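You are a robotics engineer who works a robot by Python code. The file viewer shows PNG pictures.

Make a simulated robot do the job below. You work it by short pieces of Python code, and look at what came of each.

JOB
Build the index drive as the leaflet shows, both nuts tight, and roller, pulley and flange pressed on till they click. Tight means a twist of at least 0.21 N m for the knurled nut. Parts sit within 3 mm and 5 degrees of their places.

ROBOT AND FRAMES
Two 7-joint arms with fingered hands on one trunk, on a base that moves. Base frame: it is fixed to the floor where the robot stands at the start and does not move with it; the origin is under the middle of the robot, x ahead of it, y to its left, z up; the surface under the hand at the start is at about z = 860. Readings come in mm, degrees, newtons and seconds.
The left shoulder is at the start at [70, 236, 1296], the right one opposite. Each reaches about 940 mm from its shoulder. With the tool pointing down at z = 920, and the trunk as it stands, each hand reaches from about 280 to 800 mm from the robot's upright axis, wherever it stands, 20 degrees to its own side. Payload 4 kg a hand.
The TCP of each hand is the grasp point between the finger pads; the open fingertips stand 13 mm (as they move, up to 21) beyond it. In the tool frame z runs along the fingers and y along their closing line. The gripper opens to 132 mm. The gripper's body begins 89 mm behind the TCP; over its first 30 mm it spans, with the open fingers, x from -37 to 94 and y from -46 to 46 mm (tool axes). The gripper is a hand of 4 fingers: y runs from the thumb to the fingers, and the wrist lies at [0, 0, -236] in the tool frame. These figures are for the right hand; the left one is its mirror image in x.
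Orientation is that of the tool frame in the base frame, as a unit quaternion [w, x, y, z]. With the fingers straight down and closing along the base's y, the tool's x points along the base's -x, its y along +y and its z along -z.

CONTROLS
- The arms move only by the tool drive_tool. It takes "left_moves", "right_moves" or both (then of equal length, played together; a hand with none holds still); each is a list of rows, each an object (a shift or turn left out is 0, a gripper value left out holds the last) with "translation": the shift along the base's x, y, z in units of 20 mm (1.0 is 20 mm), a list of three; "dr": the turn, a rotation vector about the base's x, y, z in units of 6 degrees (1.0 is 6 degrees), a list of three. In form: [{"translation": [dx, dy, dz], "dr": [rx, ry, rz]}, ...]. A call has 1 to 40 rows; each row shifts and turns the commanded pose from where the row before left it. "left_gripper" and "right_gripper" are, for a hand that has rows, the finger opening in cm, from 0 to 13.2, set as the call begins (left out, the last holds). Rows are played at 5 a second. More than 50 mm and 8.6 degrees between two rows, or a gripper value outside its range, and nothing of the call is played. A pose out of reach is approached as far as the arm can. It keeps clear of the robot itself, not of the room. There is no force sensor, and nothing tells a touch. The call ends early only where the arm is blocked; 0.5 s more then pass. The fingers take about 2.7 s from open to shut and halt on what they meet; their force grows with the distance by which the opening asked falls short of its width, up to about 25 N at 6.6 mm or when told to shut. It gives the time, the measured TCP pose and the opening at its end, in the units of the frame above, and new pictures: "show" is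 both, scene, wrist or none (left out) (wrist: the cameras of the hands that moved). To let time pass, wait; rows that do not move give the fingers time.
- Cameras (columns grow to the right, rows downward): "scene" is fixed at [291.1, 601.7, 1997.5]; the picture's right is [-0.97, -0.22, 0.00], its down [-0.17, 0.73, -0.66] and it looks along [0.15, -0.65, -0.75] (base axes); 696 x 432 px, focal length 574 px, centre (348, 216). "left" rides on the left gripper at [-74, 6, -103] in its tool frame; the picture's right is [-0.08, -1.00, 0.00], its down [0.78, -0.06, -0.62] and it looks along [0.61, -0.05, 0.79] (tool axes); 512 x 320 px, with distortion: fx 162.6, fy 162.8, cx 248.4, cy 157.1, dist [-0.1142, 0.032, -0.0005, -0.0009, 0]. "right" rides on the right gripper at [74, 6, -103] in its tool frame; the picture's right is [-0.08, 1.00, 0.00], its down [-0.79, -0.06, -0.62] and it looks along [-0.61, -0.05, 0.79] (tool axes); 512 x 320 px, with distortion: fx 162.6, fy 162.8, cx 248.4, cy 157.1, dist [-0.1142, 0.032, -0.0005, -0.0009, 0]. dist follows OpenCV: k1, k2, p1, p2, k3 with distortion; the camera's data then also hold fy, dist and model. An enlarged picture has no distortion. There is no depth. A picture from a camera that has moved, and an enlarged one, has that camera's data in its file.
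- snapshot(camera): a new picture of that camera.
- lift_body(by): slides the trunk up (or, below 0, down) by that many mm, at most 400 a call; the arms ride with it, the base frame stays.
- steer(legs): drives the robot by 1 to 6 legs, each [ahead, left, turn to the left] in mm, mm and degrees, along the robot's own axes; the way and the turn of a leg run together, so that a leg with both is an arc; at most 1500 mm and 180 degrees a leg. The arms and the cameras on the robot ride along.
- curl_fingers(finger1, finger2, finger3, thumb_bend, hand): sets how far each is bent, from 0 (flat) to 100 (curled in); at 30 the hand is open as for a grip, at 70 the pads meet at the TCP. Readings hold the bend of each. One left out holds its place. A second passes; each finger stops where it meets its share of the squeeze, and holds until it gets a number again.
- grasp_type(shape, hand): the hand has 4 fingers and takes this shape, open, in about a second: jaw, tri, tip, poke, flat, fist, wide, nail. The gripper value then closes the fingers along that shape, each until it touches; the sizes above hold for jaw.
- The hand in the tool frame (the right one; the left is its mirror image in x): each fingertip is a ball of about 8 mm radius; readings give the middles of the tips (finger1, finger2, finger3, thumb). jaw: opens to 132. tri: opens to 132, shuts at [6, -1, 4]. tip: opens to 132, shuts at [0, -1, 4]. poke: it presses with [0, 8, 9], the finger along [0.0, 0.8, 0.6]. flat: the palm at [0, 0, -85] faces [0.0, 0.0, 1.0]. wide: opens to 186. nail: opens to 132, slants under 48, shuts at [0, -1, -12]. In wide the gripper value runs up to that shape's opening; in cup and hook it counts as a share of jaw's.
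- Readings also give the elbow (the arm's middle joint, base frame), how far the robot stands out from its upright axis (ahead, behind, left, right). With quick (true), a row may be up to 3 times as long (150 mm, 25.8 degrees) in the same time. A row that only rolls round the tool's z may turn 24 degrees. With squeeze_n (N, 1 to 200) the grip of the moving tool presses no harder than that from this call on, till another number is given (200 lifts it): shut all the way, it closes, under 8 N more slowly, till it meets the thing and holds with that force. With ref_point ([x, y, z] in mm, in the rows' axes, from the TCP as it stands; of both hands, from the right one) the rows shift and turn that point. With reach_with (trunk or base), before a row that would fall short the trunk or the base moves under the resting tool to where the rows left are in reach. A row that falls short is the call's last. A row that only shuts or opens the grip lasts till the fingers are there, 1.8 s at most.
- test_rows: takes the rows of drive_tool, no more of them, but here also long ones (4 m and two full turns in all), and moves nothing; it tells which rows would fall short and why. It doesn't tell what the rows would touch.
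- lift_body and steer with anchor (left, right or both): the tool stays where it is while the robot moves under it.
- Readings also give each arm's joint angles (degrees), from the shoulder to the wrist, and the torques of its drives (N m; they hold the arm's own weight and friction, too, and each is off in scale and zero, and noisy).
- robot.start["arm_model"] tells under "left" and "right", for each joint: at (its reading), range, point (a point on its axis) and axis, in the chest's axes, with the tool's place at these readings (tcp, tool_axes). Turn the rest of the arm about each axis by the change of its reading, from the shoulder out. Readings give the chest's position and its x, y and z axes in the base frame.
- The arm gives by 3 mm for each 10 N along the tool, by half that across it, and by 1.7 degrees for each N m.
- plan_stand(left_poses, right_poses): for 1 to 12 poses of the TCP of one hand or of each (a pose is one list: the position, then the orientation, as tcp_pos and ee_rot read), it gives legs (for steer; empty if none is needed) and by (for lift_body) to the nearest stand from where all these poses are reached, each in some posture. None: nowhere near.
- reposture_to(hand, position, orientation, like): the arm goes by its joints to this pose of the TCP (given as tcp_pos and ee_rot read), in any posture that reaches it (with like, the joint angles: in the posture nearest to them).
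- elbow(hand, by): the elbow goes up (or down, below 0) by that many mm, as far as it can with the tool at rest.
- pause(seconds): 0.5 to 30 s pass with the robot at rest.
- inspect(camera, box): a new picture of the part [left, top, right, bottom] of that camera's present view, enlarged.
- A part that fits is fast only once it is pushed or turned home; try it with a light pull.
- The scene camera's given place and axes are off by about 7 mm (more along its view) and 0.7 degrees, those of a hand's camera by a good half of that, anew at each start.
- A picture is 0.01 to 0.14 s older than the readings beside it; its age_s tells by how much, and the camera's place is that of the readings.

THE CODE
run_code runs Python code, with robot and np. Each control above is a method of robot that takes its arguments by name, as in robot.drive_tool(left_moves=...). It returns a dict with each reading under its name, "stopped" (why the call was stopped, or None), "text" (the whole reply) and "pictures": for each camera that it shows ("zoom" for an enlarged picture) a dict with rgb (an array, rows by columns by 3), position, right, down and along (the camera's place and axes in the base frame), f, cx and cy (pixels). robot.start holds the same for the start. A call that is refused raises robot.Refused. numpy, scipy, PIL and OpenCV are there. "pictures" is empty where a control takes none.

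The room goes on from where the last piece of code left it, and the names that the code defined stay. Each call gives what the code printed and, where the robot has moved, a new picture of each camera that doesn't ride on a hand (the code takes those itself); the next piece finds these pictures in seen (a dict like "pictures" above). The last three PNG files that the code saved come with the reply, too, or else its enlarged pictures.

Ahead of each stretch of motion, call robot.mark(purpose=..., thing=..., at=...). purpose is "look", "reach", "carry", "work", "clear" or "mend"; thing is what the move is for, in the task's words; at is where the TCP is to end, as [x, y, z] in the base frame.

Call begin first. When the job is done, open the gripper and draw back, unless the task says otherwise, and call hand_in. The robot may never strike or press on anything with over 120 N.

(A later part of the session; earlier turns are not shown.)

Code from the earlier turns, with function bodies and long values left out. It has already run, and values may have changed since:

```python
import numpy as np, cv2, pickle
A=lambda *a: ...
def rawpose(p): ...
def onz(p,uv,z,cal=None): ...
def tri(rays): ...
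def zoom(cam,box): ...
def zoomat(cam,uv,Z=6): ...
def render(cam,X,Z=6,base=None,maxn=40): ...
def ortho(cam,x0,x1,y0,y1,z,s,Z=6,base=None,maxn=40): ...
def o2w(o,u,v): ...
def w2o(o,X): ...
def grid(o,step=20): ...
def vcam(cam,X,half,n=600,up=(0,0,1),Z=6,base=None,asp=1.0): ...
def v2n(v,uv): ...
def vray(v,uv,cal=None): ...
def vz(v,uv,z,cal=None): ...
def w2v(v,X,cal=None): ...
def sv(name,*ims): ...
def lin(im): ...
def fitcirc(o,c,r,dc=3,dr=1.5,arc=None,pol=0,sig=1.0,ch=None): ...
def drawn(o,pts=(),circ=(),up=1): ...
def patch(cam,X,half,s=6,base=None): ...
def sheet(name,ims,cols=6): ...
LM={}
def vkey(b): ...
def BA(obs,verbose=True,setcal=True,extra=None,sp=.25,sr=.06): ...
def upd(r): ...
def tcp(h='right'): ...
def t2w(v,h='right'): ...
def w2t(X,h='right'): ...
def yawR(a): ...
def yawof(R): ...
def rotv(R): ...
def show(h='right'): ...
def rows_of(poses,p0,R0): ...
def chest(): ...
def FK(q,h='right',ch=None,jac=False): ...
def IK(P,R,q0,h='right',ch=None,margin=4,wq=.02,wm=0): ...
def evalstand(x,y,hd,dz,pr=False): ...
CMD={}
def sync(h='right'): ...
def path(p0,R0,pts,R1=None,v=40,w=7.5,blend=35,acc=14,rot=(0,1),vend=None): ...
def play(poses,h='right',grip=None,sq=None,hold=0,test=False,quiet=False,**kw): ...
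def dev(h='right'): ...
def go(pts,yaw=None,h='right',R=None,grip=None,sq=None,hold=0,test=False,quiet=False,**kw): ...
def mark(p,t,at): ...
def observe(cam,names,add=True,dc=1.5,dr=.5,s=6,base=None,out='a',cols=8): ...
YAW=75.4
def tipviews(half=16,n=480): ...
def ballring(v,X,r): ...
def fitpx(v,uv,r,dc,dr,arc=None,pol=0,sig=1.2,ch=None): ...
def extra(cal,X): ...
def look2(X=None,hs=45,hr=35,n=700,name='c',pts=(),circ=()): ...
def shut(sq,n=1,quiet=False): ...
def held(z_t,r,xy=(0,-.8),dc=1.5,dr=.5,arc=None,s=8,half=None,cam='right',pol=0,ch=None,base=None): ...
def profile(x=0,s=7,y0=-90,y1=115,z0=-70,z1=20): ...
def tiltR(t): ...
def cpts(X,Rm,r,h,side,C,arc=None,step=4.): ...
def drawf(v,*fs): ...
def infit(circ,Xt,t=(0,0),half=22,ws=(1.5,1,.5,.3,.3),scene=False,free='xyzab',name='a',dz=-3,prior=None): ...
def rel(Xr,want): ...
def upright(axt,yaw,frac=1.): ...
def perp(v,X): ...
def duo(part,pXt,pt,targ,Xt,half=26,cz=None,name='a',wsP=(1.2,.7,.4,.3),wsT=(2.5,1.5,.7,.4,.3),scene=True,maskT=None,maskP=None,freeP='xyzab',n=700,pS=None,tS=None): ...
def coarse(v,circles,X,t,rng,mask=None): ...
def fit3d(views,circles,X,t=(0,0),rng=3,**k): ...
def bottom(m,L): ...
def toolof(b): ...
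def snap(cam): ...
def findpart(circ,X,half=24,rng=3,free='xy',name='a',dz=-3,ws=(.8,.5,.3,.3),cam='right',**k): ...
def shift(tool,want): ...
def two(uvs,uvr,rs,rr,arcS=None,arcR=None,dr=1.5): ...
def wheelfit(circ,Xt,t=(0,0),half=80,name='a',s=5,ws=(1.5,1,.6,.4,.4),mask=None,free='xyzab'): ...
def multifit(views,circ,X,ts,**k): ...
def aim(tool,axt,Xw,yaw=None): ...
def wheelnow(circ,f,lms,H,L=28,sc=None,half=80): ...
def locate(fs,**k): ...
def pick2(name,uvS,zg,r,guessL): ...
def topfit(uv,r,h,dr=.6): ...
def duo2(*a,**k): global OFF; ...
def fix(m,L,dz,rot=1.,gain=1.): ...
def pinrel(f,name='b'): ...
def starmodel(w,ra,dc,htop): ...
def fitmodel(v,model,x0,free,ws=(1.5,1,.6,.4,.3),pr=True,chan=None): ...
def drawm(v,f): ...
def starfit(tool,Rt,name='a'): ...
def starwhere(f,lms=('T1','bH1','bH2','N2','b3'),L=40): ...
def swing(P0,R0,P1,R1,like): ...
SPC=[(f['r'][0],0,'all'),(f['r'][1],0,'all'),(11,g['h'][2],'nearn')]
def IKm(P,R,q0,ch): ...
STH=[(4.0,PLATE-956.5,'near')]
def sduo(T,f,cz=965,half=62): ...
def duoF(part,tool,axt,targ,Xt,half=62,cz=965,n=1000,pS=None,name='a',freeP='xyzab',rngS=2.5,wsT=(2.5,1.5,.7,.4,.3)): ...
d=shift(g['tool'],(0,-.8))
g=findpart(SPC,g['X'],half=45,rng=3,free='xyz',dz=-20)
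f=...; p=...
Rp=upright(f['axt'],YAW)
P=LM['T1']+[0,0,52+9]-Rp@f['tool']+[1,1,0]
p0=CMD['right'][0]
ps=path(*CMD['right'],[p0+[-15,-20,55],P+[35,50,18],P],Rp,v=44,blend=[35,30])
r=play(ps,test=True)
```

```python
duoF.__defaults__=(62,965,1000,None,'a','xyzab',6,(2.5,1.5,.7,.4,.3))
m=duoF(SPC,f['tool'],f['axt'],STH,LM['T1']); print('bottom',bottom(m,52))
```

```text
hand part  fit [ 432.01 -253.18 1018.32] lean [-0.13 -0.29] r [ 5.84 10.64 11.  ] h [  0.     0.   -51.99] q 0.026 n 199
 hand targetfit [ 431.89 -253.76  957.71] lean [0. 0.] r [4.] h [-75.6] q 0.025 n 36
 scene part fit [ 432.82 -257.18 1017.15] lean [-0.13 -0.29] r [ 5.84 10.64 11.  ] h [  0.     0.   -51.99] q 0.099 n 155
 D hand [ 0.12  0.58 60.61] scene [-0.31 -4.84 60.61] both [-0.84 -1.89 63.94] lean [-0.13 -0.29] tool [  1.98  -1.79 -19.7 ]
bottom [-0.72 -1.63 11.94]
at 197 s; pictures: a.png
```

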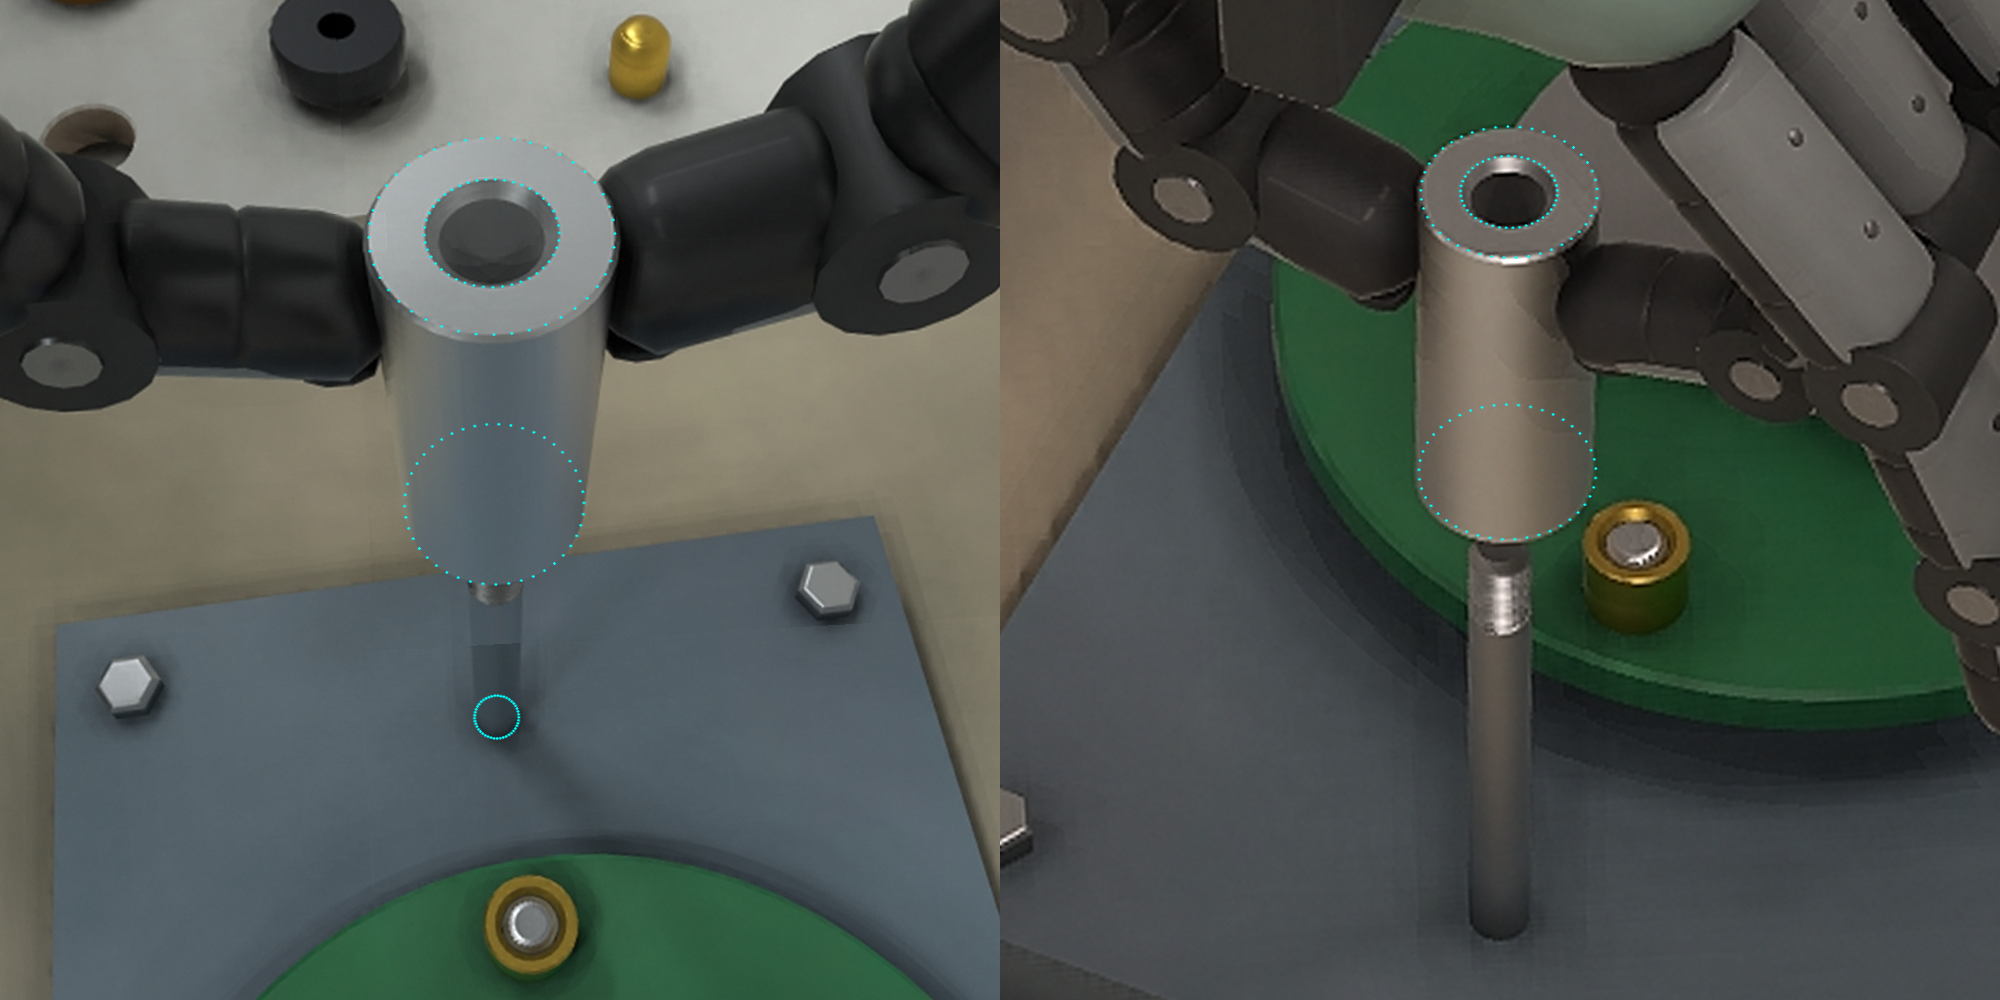

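```python
p,R=fix(m,52,-8.5)
mark('carry','spacer',p+[0,0,-78])
go(p,R=R,v=5,acc=5,hold=1)
m=duoF(SPC,m['tool'],m['axt'],STH,LM['T1']); bt=bottom(m,52); print('bottom',bt)
if np.hypot(*bt[:2])<1.3:
    p0=CMD['right'][0]-[bt[0]*.7,bt[1]*.7,0]; d0=dev()
    go(p0+[0,0,-20],v=5,acc=3)
    if dev()[2]-d0[2]<1.8:
        go(p0+[0,0,-(bt[2]+75.6-1.5)],v=14,acc=7,hold=1)
    f=infit(SPC,m['tool'],(0,0),half=45,scene=True,dz=-20,name='b')
```

```text
t 197.7 right [ 432.5 -248.4  990.3] yaw 75.43 z-axis [-1.9  -1.47] grip 15.6 nail stop None
   tips [[22.5, 76.7, 3.8], [0.3, 13.8, -11.5], [-23.2, 76.3, 2.9], [0.1, -18.6, -13.5]] bend [27.0, 72.0, 27.0, 53.0]
   q [94.5, 41.5, -119.6, 126.5, -68.0, -11.3, 0.3] tau [13.99, -0.87, 7.38, 2.11, -0.09, 0.05, -0.07] elbow [383.4, -490.4, 1419.6]
   dev [-0.77 -0.69  1.35 -0.14  0.    0.06]
 hand part  fit [ 433.53 -250.47 1011.16] lean [-0.21  0.02] r [ 5.84 10.64 11.  ] h [  0.     0.   -51.99] q 0.032 n 200
 hand targetfit [ 432.69 -252.39  958.97] lean [0. 0.] r [4.] h [-75.6] q 0.026 n 35
 scene part fit [ 434.03 -254.73 1008.72] lean [-0.21  0.02] r [ 5.84 10.64 11.  ] h [  0.     0.   -51.99] q 0.102 n 152
 D hand [ 0.84  1.91 52.19] scene [ 0.9  -2.38 52.19] both [ 0.28 -0.01 54.83] lean [-0.21  0.02] tool [  2.04  -1.78 -19.76]
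bottom [ 0.46 -0.02  2.83]
t 199.2 right [ 432.1 -248.1  971.4] yaw 75.50 z-axis [-1.99 -1.54] grip 15.6 nail stop None
   tips [[22.5, 76.7, 3.8], [0.3, 13.8, -11.5], [-23.2, 76.3, 2.9], [0.1, -18.6, -13.5]] bend [27.0, 72.0, 27.0, 53.0]
   q [91.8, 40.9, -120.5, 124.4, -66.3, -13.5, -1.2] tau [14.47, -0.93, 6.98, 2.39, -0.04, -0.09, -0.04] elbow [383.8, -488.4, 1407.1]
   dev [-0.84 -0.4   2.45 -0.21  0.1   0.13]
t 200.9 right [ 431.9 -247.3  912.9] yaw 75.51 z-axis [-1.81 -1.4 ] grip 15.7 nail stop None
   tips [[22.5, 76.7, 3.8], [0.3, 13.8, -11.5], [-23.2, 76.3, 2.9], [0.1, -18.6, -13.5]] bend [27.0, 72.0, 27.0, 53.0]
   q [85.2, 38.3, -123.6, 117.3, -60.2, -18.3, -6.2] tau [14.5, -1.57, 6.88, 3.39, 0.26, 0.06, -0.03] elbow [393.9, -478.3, 1374.4]
   dev [-1.04  0.4   0.88 -0.07 -0.08  0.13]
fit [ 431.92 -250.53  933.55] lean [-0.12  0.34] r [ 5.84 10.64 11.  ] h [  0.     0.   -51.99] q 0.033 n 180
   in tool [  2.41  -1.76 -20.26] lean in tool [1.61 1.74]
at 201 s; pictures: scene, a.png, b.png
```

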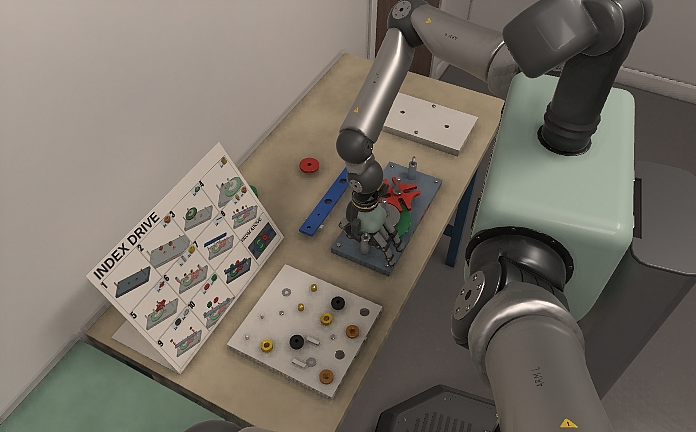

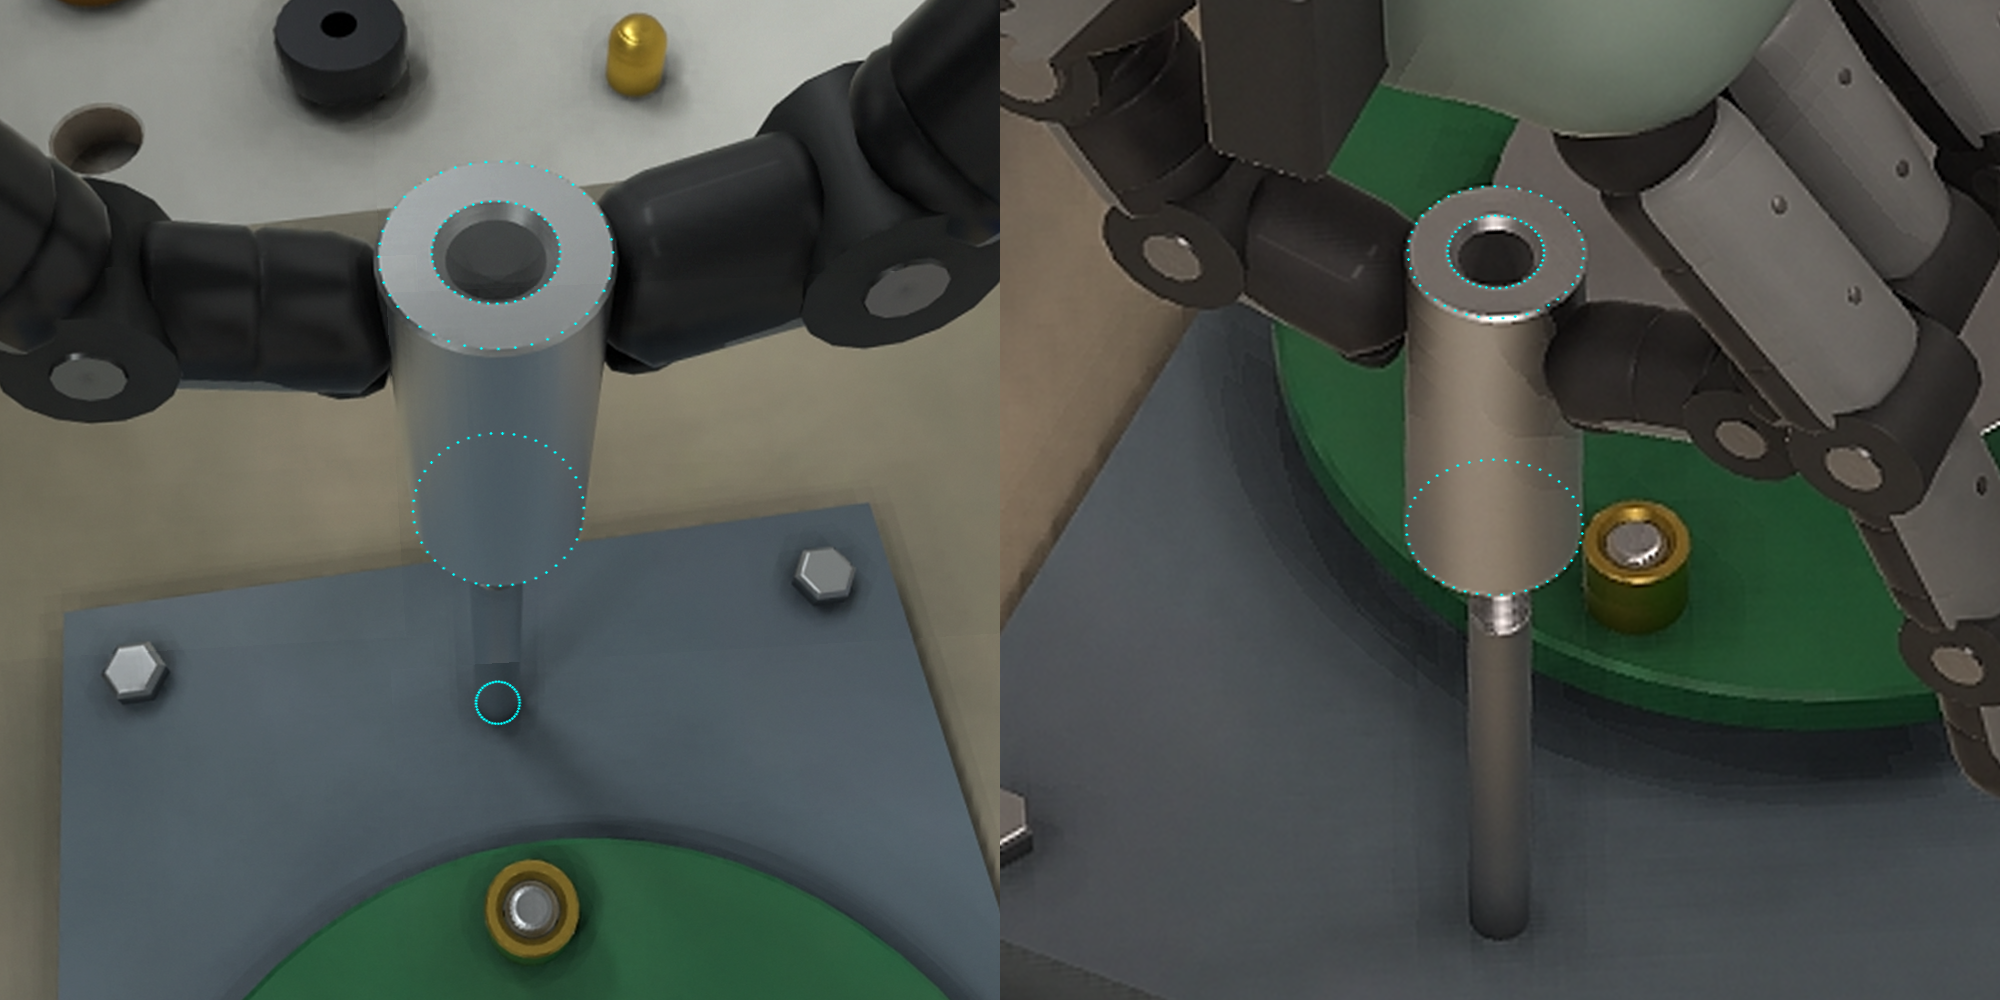

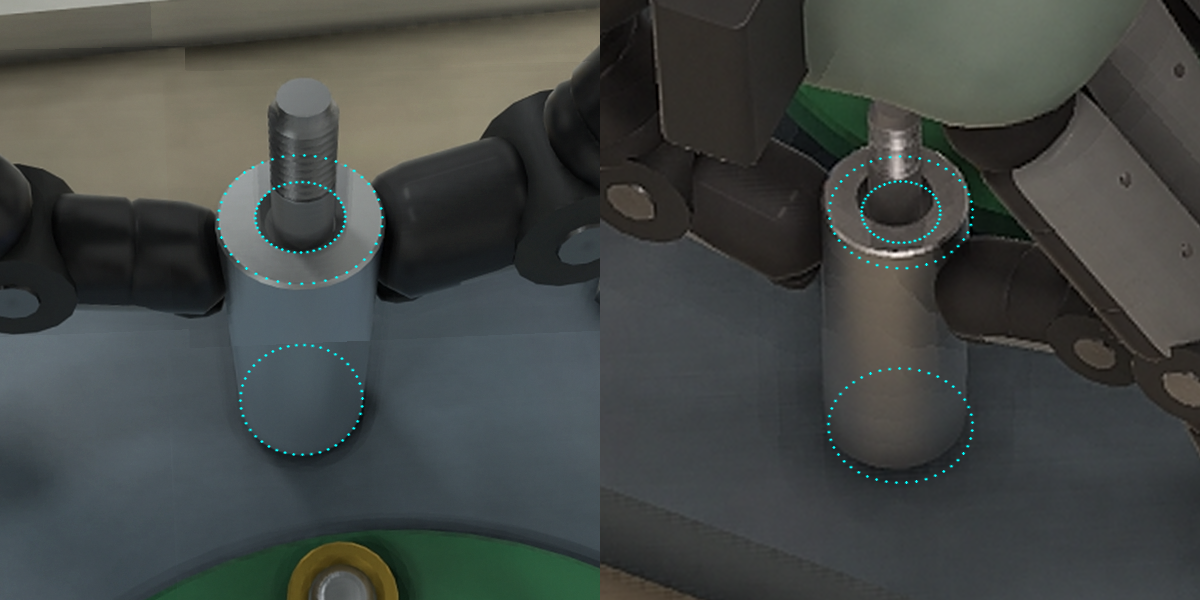

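```python
p0=CMD['right'][0].copy()
mark('clear','spacer',p0+[0,0,65])
play([],grip=40,hold=3,quiet=True)
H=A(588.6+.5,49.8+3.5,906)
ps=path(*CMD['right'],[p0+[0,0,72],H+[-20,-40,55],H],yawR(45),v=46,blend=[22,45],rot=(.2,.9))
r=play(ps,test=True)
if 'every row' in r['text']:
    mark('reach','collar',[H[0],H[1],873])
    play(ps,hold=1)
    COL=[(7.3,0,'all'),(12.6,0,'all'),(13,-11.7,'nearn')]
    g=findpart(COL,LM['C1']+[0,2,0],half=24,rng=5,free='xy',dz=-5,rfree=(0,1))
    a,b=look2(LM['C1'],hs=110,hr=70)
```

```text
13 every row is in reach
right fingertips at the last pose, as now bent (base frame): [[502.0, 107.0, 915.0], [569.0, 73.0, 917.0], [533.0, 142.0, 918.0], [610.0, 32.0, 918.0]]
t 205.8 right [589.   52.9 905.7] yaw 45.03 z-axis [-0.26  0.02] grip 39.9 nail stop None
   tips [[22.9, 98.9, -8.6], [0.6, 28.0, -10.8], [-22.8, 101.2, -12.0], [0.3, -30.9, -11.8]] bend [3.0, 62.0, 2.0, 43.0]
   q [77.7, -14.3, -113.5, 57.0, -66.4, 0.9, 22.8] tau [19.33, -2.69, 6.86, 0.91, 0.03, -0.05, 0.01] elbow [459.3, -175.3, 1335.3]
   dev [-0.1  -0.4  -0.3   0.02  0.26  0.03]
fit [588.41  51.13 887.72] lean [0. 0.] r [ 7.57 12.56 13.  ] h [  0.    0.  -11.7] q 0.066 n 168
   in tool [ 1.   -1.17 19.16] tcp [588.38  52.68 906.88] cmd [589.1  53.3 906. ]
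at 206 s; pictures: scene, a.png, c.png
```

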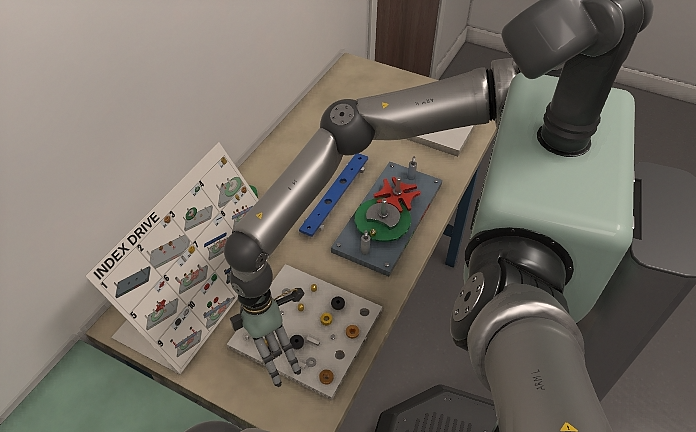

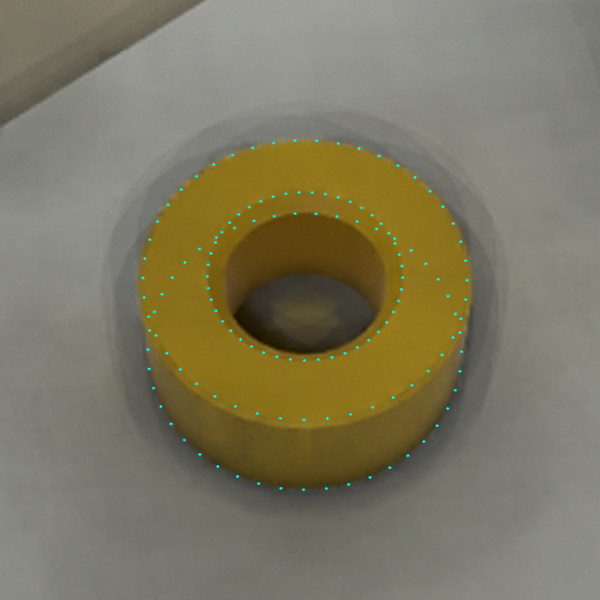

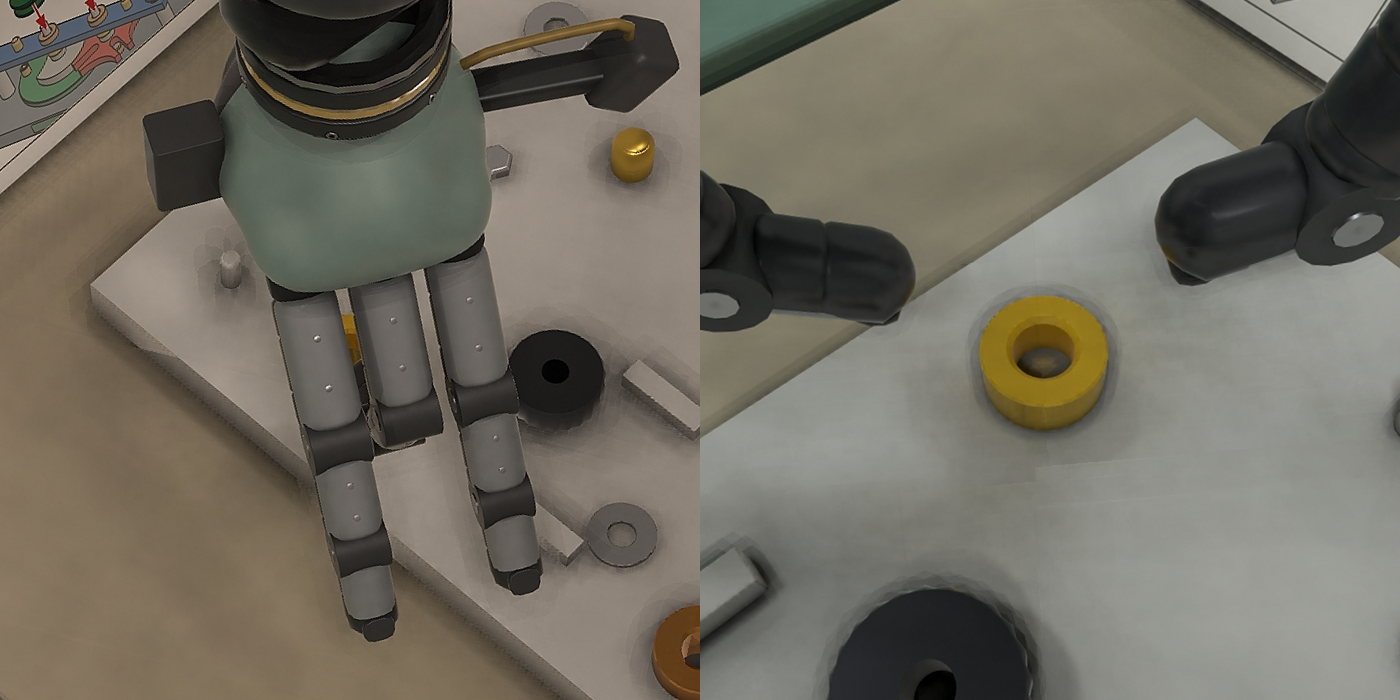

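```python
COL=[(7.57,0,'all'),(12.56,0,'all'),(13,-11.7,'nearn')]
d=shift(g['tool'],(0,-.8)); p=CMD['right'][0]+d
go([p+[0,0,-12],A(p[0],p[1],873.3)],v=12,acc=6,blend=8,hold=1)
g=findpart(COL,g['X'],half=24,rng=3,free='xyz',dz=-5)
if abs(g['tool'][0])<1.6 and abs(g['tool'][1]+.8)<2:
    shut(8,5)
    p=CMD['right'][0].copy()
    mark('carry','collar',LM['H2']+[0,0,100])
    play([(p+[0,0,z],CMD['right'][1]) for z in (1.5,3.2,5.2,9,15,21,24,24)])
    f=infit(COL,g['tool'],(0,0),half=24,scene=False,dz=-5,name='b')
```

```text
t 207.5 right [587.   52.9 873.3] yaw 45.03 z-axis [-0.19  0.17] grip 39.9 nail stop None
   tips [[22.9, 98.9, -8.6], [0.6, 28.0, -10.8], [-22.8, 101.2, -12.0], [0.3, -30.9, -11.8]] bend [3.0, 62.0, 2.0, 43.0]
   q [74.0, -15.8, -115.9, 52.0, -63.6, 0.6, 20.4] tau [18.68, -3.94, 5.89, 0.43, -0.07, 0.11, -0.02] elbow [448.1, -164.3, 1312.6]
   dev [-1.65  0.57  0.    0.17  0.19  0.03]
fit [587.99  51.65 886.82] lean [0. 0.] r [ 7.57 12.56 13.  ] h [  0.    0.  -11.7] q 0.049 n 172
   in tool [ -0.97  -1.1  -12.6 ] tcp [586.49  51.75 874.22] cmd [588.65  52.33 873.3 ]
t 210.0 right [586.1  53.3 875.3] yaw 45.13 z-axis [-0.69  0.46] grip 19.5 nail stop None
   tips [[22.6, 94.9, -6.0], [0.2, 16.7, -11.0], [-22.8, 83.6, 1.4], [-0.1, -21.5, -12.1]] bend [8.0, 71.0, 22.0, 51.0]
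   q [74.1, -15.7, -115.7, 51.8, -63.7, 1.1, 20.2] tau [18.23, -2.95, 5.18, -1.25, -0.17, -0.66, -0.1] elbow [448.1, -164.3, 1312.6]
   dev [-2.55  0.97  2.    0.46  0.69  0.13]
t 211.7 right [587.4  52.  896.9] yaw 45.03 z-axis [-0.15  0.06] grip 19.5 nail stop None
   tips [[23.2, 84.5, 1.1], [0.2, 16.7, -11.0], [-23.0, 77.7, 3.2], [-0.1, -21.5, -12.1]] bend [19.0, 71.0, 26.0, 51.0]
   q [76.6, -14.1, -113.6, 56.5, -65.8, 0.0, 22.3] tau [18.39, -4.04, 7.0, 0.38, -0.02, 0.1, -0.01] elbow [458.2, -178.0, 1329.2]
   dev [-1.25 -0.33 -0.4   0.06  0.15  0.03]
fit [588.68  50.98 911.17] lean [-0.39  0.58] r [ 7.57 12.56 13.  ] h [  0.    0.  -11.7] q 0.057 n 186
   in tool [ -1.12  -1.87 -13.04] lean in tool [-0.1   0.81]
at 212 s; pictures: scene, a.png, b.png
```

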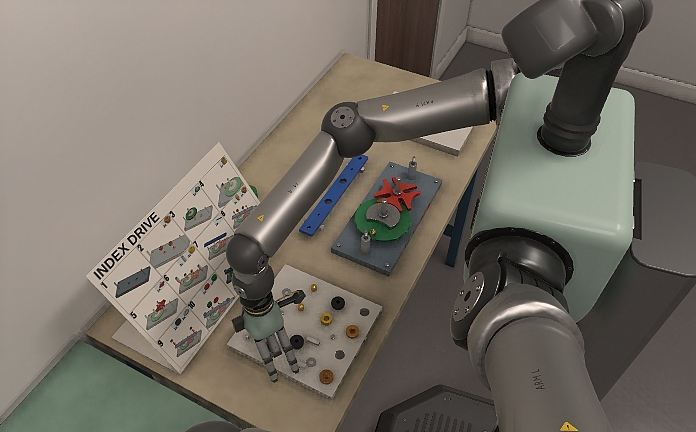

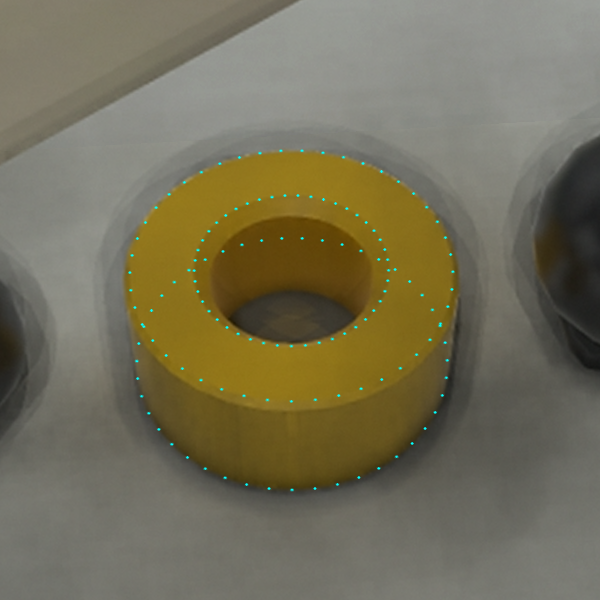

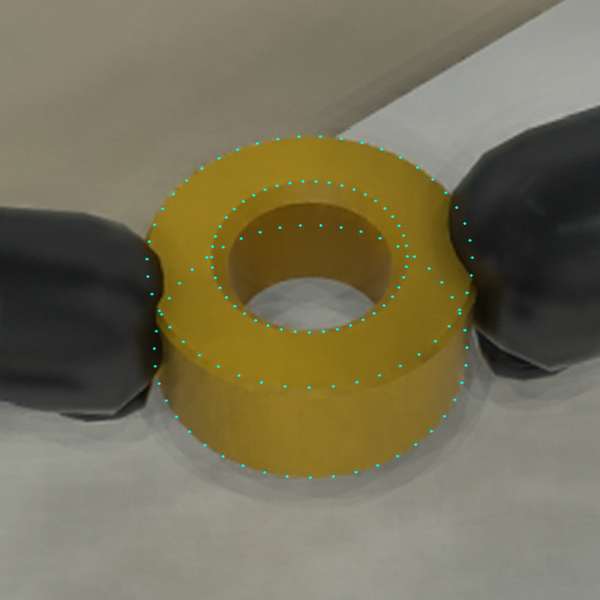

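```python
SHT=[(4.25,0,'all')]
b=snap('scene'); ims=[]
for nm,H in (('S1',A(407.5,-350.6,968)),('S2',A(385.4,-433.5,968))):
    v=vcam('scene',H+[0,0,-25],40,900,base=b)
    ft=fit3d([v],SHT,H,free='xy',rng=3,ws=(.8,.4,.3)); LM[nm]=ft['X']
    fh=fit3d([v],[(6,0,'near'),(11,0,'near')],A(H[0],H[1],919),free='xy',rng=3,ws=(1.2,.8,.4,.3),rfree=(1,)); LM[nm+'h']=fh['X']
    ims.append(drawf(v,ft,fh))
sv('a',*ims)
```

```text
fit [ 407.46 -350.12  968.  ] lean [0. 0.] r [4.25] h [0.] q 0.083 n 79
fit [ 407.6  -351.94  919.  ] lean [0. 0.] r [ 6.   12.25] h [0. 0.] q 0.077 n 67
fit [ 385.4  -433.43  968.  ] lean [0. 0.] r [4.25] h [0.] q 0.056 n 82
fit [ 385.52 -435.52  919.  ] lean [0. 0.] r [ 6.   12.47] h [0. 0.] q 0.053 n 69
at 212 s; pictures: a.png
```

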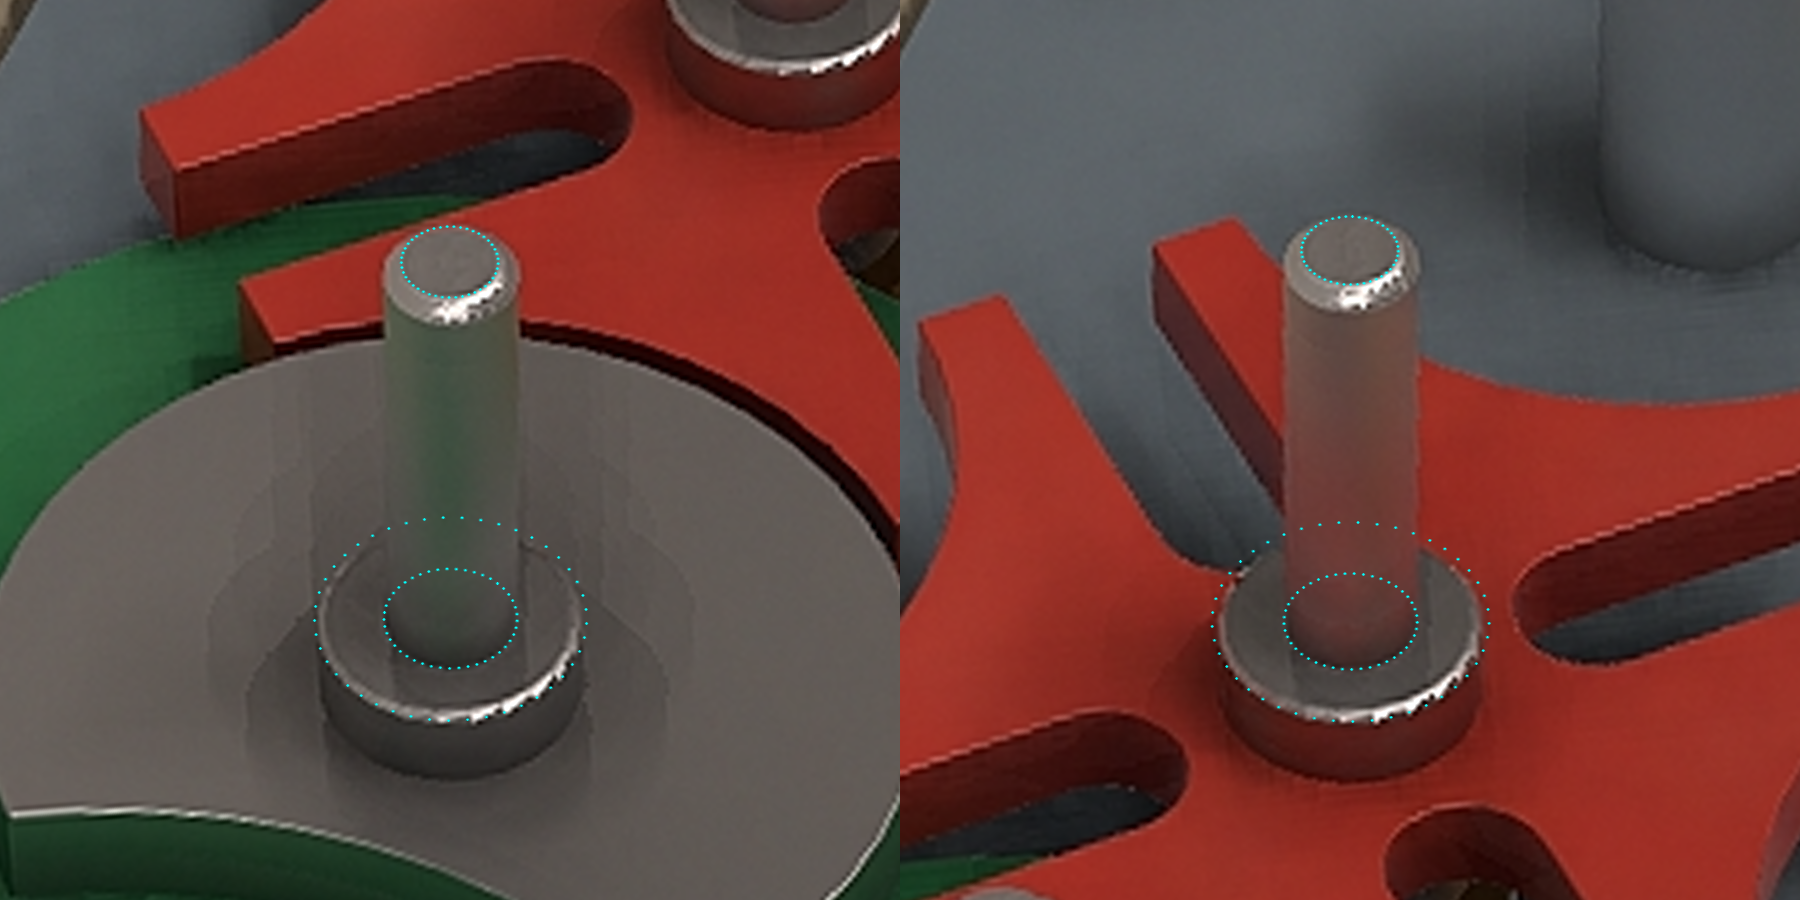

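```python
Rp=upright(f['axt'],YAW)
P=LM['S2']+[0,0,11.7+30]-Rp@f['tool']+[1,2,-1]
p0=CMD['right'][0]
ps=path(*CMD['right'],[p0+[-20,-35,95],P+[25,60,8],P],Rp,v=44,blend=[45,30],rot=(.1,.8))
r=play(ps,test=True)
if 'every row' in r['text']:
    mark('carry','collar',P)
    play(ps,hold=1)
    m=duoF(COL,f['tool'],f['axt'],SHT,LM['S2'],half=36,cz=988,n=800,rngS=4,wsT=(1.2,.7,.4,.3)); print('bottom',bottom(m,11.7))
```

```text
17 every row is in reach
right fingertips at the last pose, as now bent (base frame): [[295.0, -433.0, 996.0], [367.0, -428.0, 1007.0], [313.0, -390.0, 994.0], [405.0, -438.0, 1008.0]]
t 216.0 right [ 381.5 -431.7  994.4] yaw 75.37 z-axis [-0.78  0.26] grip 19.5 nail stop None
   tips [[23.0, 77.9, 3.4], [-0.1, 15.6, -11.0], [-23.0, 77.7, 3.2], [-0.1, -21.5, -12.1]] bend [26.0, 71.0, 26.0, 51.0]
   q [101.8, 79.6, -126.2, 126.3, -68.9, -11.9, -37.6] tau [7.5, -4.45, 6.8, 2.49, -0.01, 0.01, -0.02] elbow [180.6, -599.6, 1413.6]
   dev [-2.63  0.28 -1.29 -0.04  0.02 -0.03]
 hand part  fit [ 384.38 -431.77 1009.84] lean [ 0.23 -0.21] r [ 7.57 12.56 13.  ] h [  0.    0.  -11.7] q 0.032 n 190
 hand targetfit [ 385.18 -433.8   968.71] lean [0. 0.] r [4.25] h [0.] q 0.101 n 82
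 scene part fit [ 383.79 -434.04 1009.13] lean [ 0.23 -0.21] r [ 7.57 12.56 13.  ] h [  0.    0.  -11.7] q 0.085 n 148
 D hand [-0.8   2.02 41.13] scene [-1.61 -0.6  41.13] both [-1.52  0.88 42.62] lean [ 0.23 -0.21] tool [ -0.73  -2.23 -13.47]
bottom [-1.57  0.93 30.92]
at 216 s; pictures: scene, a.png
```

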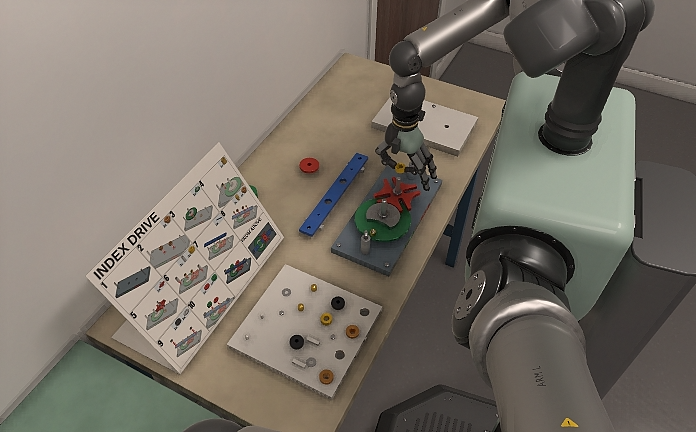

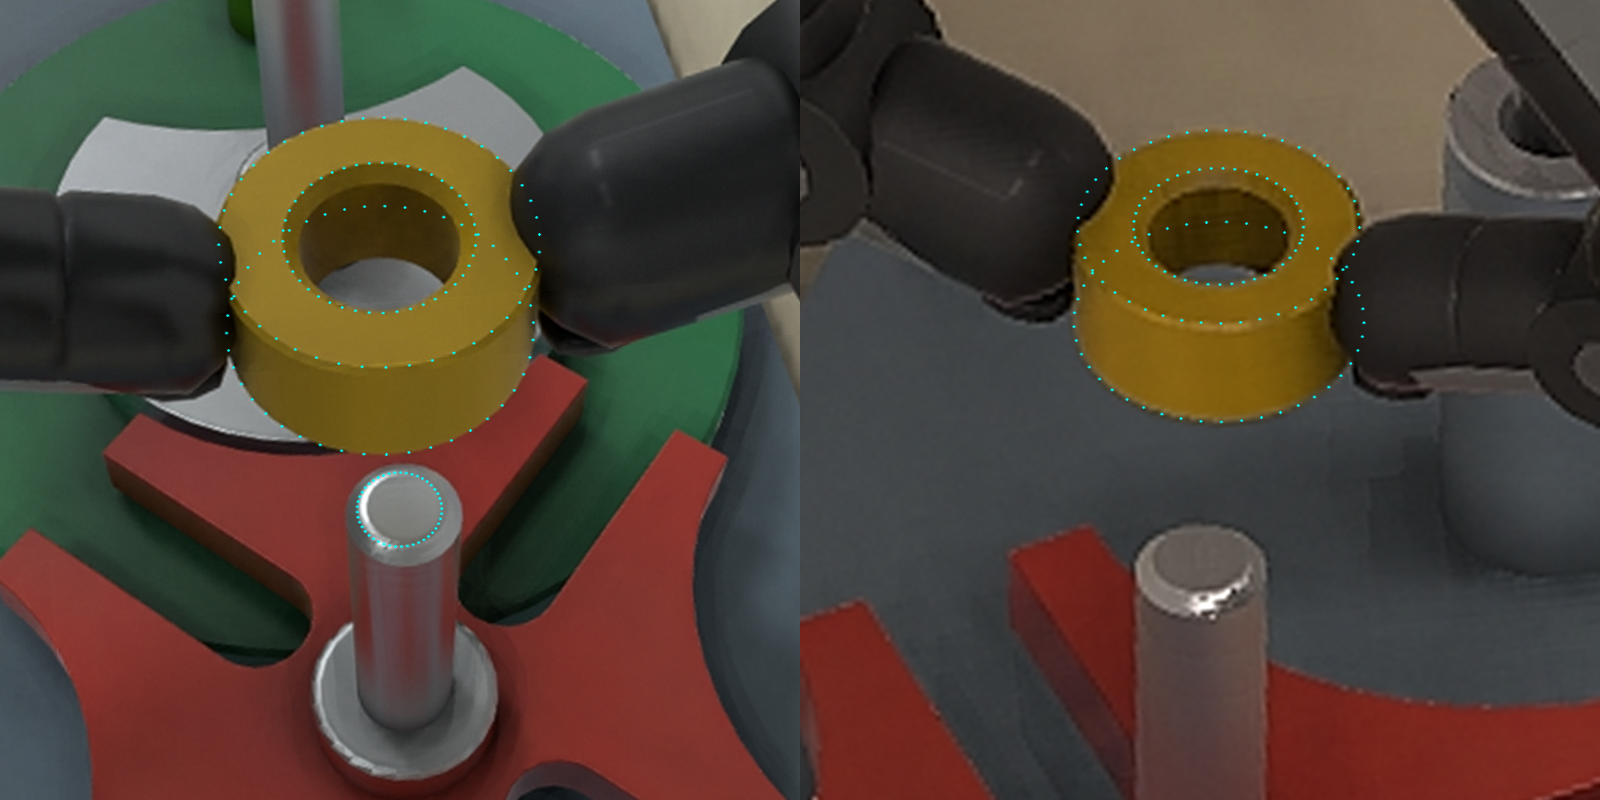

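```python
SHT2=[(4.2,0,'all'),(6,-1.8,'all')]; HUBT=[(11.9,-48.8,'near'),(6,-48,'near')]
def hubcal(m):
    ft=fit3d([m['vh']],SHT2,m['ft']['X'],free='xy',rng=0,ws=(.7,.4,.3))
    fh=fit3d([m['vh']],HUBT,ft['X'],free='xy',rng=2.5,ws=(.8,.4,.3))
    return ft,fh
ft,fh=hubcal(m); sv('b',drawf(m['vh'],ft,fh)); dT=ft['X']-m['ft']['X']; dH=fh['X']-ft['X']; print(dT,dH)
m['D']=m['D']-dT*.5
p,R=fix(m,11.7,-27.3)
mark('carry','collar',p+[0,0,-50])
go([p+[0,0,12],p],R=R,v=10,acc=6,blend=6,hold=1)
m=duoF(COL,m['tool'],m['axt'],HUBT,LM['S2'],half=40,cz=965,n=800,rngS=4,wsT=(1.2,.7,.4,.3))
def recomb(m,dH):
    D1=m['Dh']+dH; P1,P2=perp(m['vh'],m['fp']['X']),perp(m['vs'],m['fp']['X']); m['D']=np.linalg.solve(P1+P2+1e-3*np.eye(3),P1@D1+P2@m['Ds']+1e-3*D1); return m
recomb(m,dH); print('bottom',bottom(m,11.7))
```

```text
fit [ 385.79 -433.57  968.71] lean [0. 0.] r [4.2 6. ] h [ 0.  -1.8] q 0.048 n 137
fit [ 386.14 -433.27  968.71] lean [0. 0.] r [11.9  6. ] h [-48.8 -48. ] q 0.022 n 61
[0.61 0.23 0.  ] [0.34 0.3  0.  ]
t 217.3 right [ 385.5 -433.7  967.9] yaw 75.37 z-axis [-0.94  0.28] grip 19.5 nail stop None
   tips [[23.0, 77.9, 3.4], [-0.1, 15.6, -11.0], [-23.0, 77.7, 3.2], [-0.1, -21.5, -12.1]] bend [26.0, 71.0, 26.0, 51.0]
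   q [97.2, 77.8, -126.2, 123.5, -64.8, -13.7, -39.3] tau [8.8, -3.01, 6.82, 2.46, -0.01, -0.13, -0.12] elbow [194.0, -597.0, 1405.8]
   dev [-0.52 -0.9  -0.48  0.19  0.41 -0.03]
 hand part  fit [ 385.56 -432.95  982.64] lean [ 0.2  -0.33] r [ 7.57 12.56 13.  ] h [  0.    0.  -11.7] q 0.037 n 188
 hand targetfit [ 384.72 -433.98  969.12] lean [0. 0.] r [11.9  6. ] h [-48.8 -48. ] q 0.031 n 54
 scene part fit [ 386.49 -436.22  981.52] lean [ 0.2  -0.33] r [ 7.57 12.56 13.  ] h [  0.    0.  -11.7] q 0.064 n 157
 D hand [ 0.84  1.03 13.52] scene [ 1.09 -2.79 13.52] both [ 0.54 -0.54 15.6 ] lean [ 0.2  -0.33] tool [ -1.02  -2.27 -13.17]
bottom [ 0.63 -0.32  4.09]
at 217 s; pictures: scene, b.png, a.png
```

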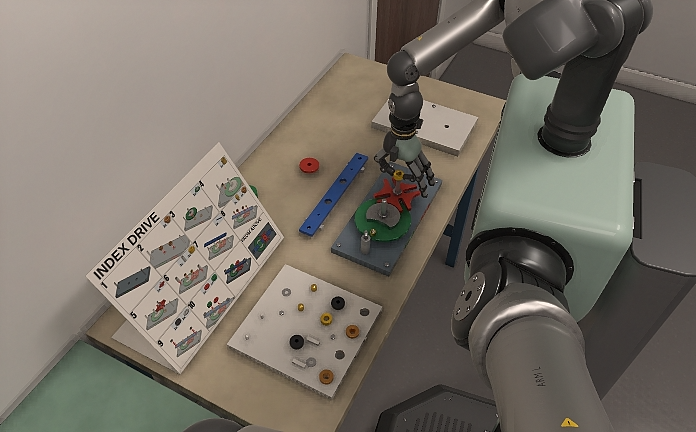

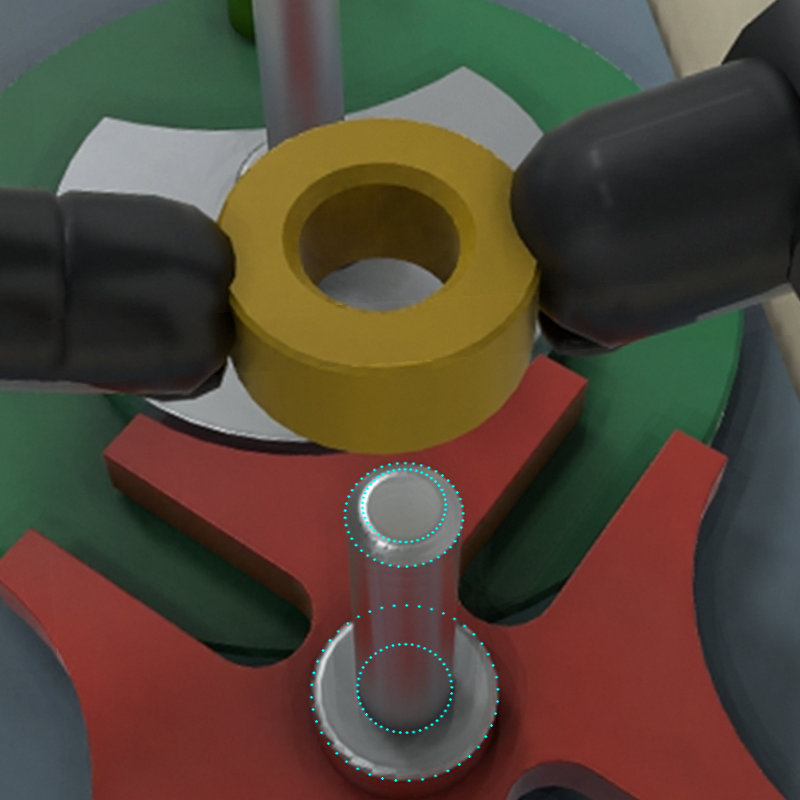

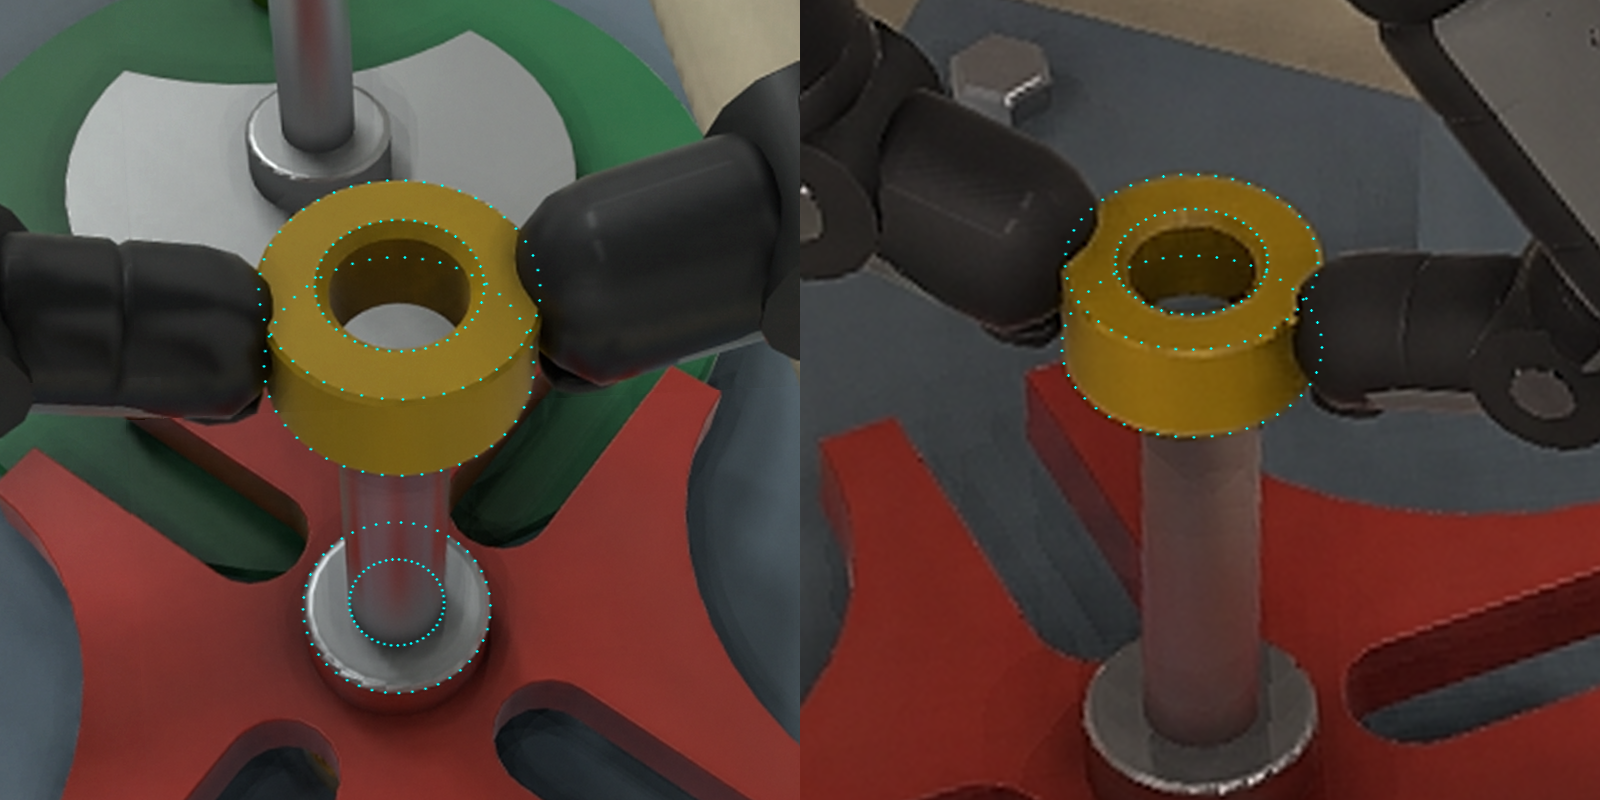

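```python
bt=bottom(m,11.7)
p0=CMD['right'][0]-[bt[0],bt[1],0]; d0=dev()
mark('carry','collar',p0+[0,0,-51])
go(p0+[0,0,-17],v=4,acc=3)
f=infit(COL,m['tool'],(0,0),half=30,scene=True,dz=-5,name='a')
if dev()[2]-d0[2]<1.8 and f['tool'][2]>m['tool'][2]-1.5:
    go(p0+[0,0,-(bt[2]+48-1.5)],v=10,acc=6,hold=1)
    f=infit(COL,m['tool'],(0,0),half=30,scene=True,dz=-5,name='b')
```

```text
t 218.8 right [ 382.9 -432.3  951.3] yaw 75.37 z-axis [-0.94  0.28] grip 19.5 nail stop None
   tips [[23.0, 77.9, 3.4], [-0.1, 15.6, -11.0], [-23.0, 77.7, 3.2], [-0.1, -21.5, -12.1]] bend [26.0, 71.0, 26.0, 51.0]
   q [94.6, 76.5, -126.9, 121.9, -61.7, -14.9, -40.3] tau [8.51, -2.61, 7.15, 3.09, 0.08, -0.05, -0.09] elbow [198.0, -594.1, 1401.2]
   dev [-2.48  0.18 -0.08  0.19  0.41 -0.03]
fit [ 386.76 -431.67  965.8 ] lean [0.32 0.58] r [ 7.57 12.56 13.  ] h [  0.    0.  -11.7] q 0.023 n 198
   in tool [ -0.96  -2.3  -13.24] lean in tool [-0.7   0.63]
t 220.1 right [ 384.  -433.   917.9] yaw 75.30 z-axis [-0.78  0.26] grip 19.5 nail stop None
   tips [[23.0, 77.9, 3.4], [-0.1, 15.6, -11.0], [-23.0, 77.7, 3.2], [-0.1, -21.5, -12.1]] bend [26.0, 71.0, 26.0, 51.0]
   q [86.6, 74.2, -124.5, 117.8, -56.4, -16.9, -42.7] tau [8.91, -0.07, 6.45, 2.71, 0.01, -0.06, -0.04] elbow [211.6, -591.0, 1389.2]
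   dev [-1.38 -0.52  0.11  0.17  0.25 -0.1 ]
fit [ 386.17 -432.5   932.48] lean [-0.11 -0.42] r [ 7.57 12.56 13.  ] h [  0.    0.  -11.7] q 0.042 n 164
   in tool [ -0.62  -2.2  -13.68] lean in tool [0.41 0.88]
at 220 s; pictures: scene, a.png, b.png
```

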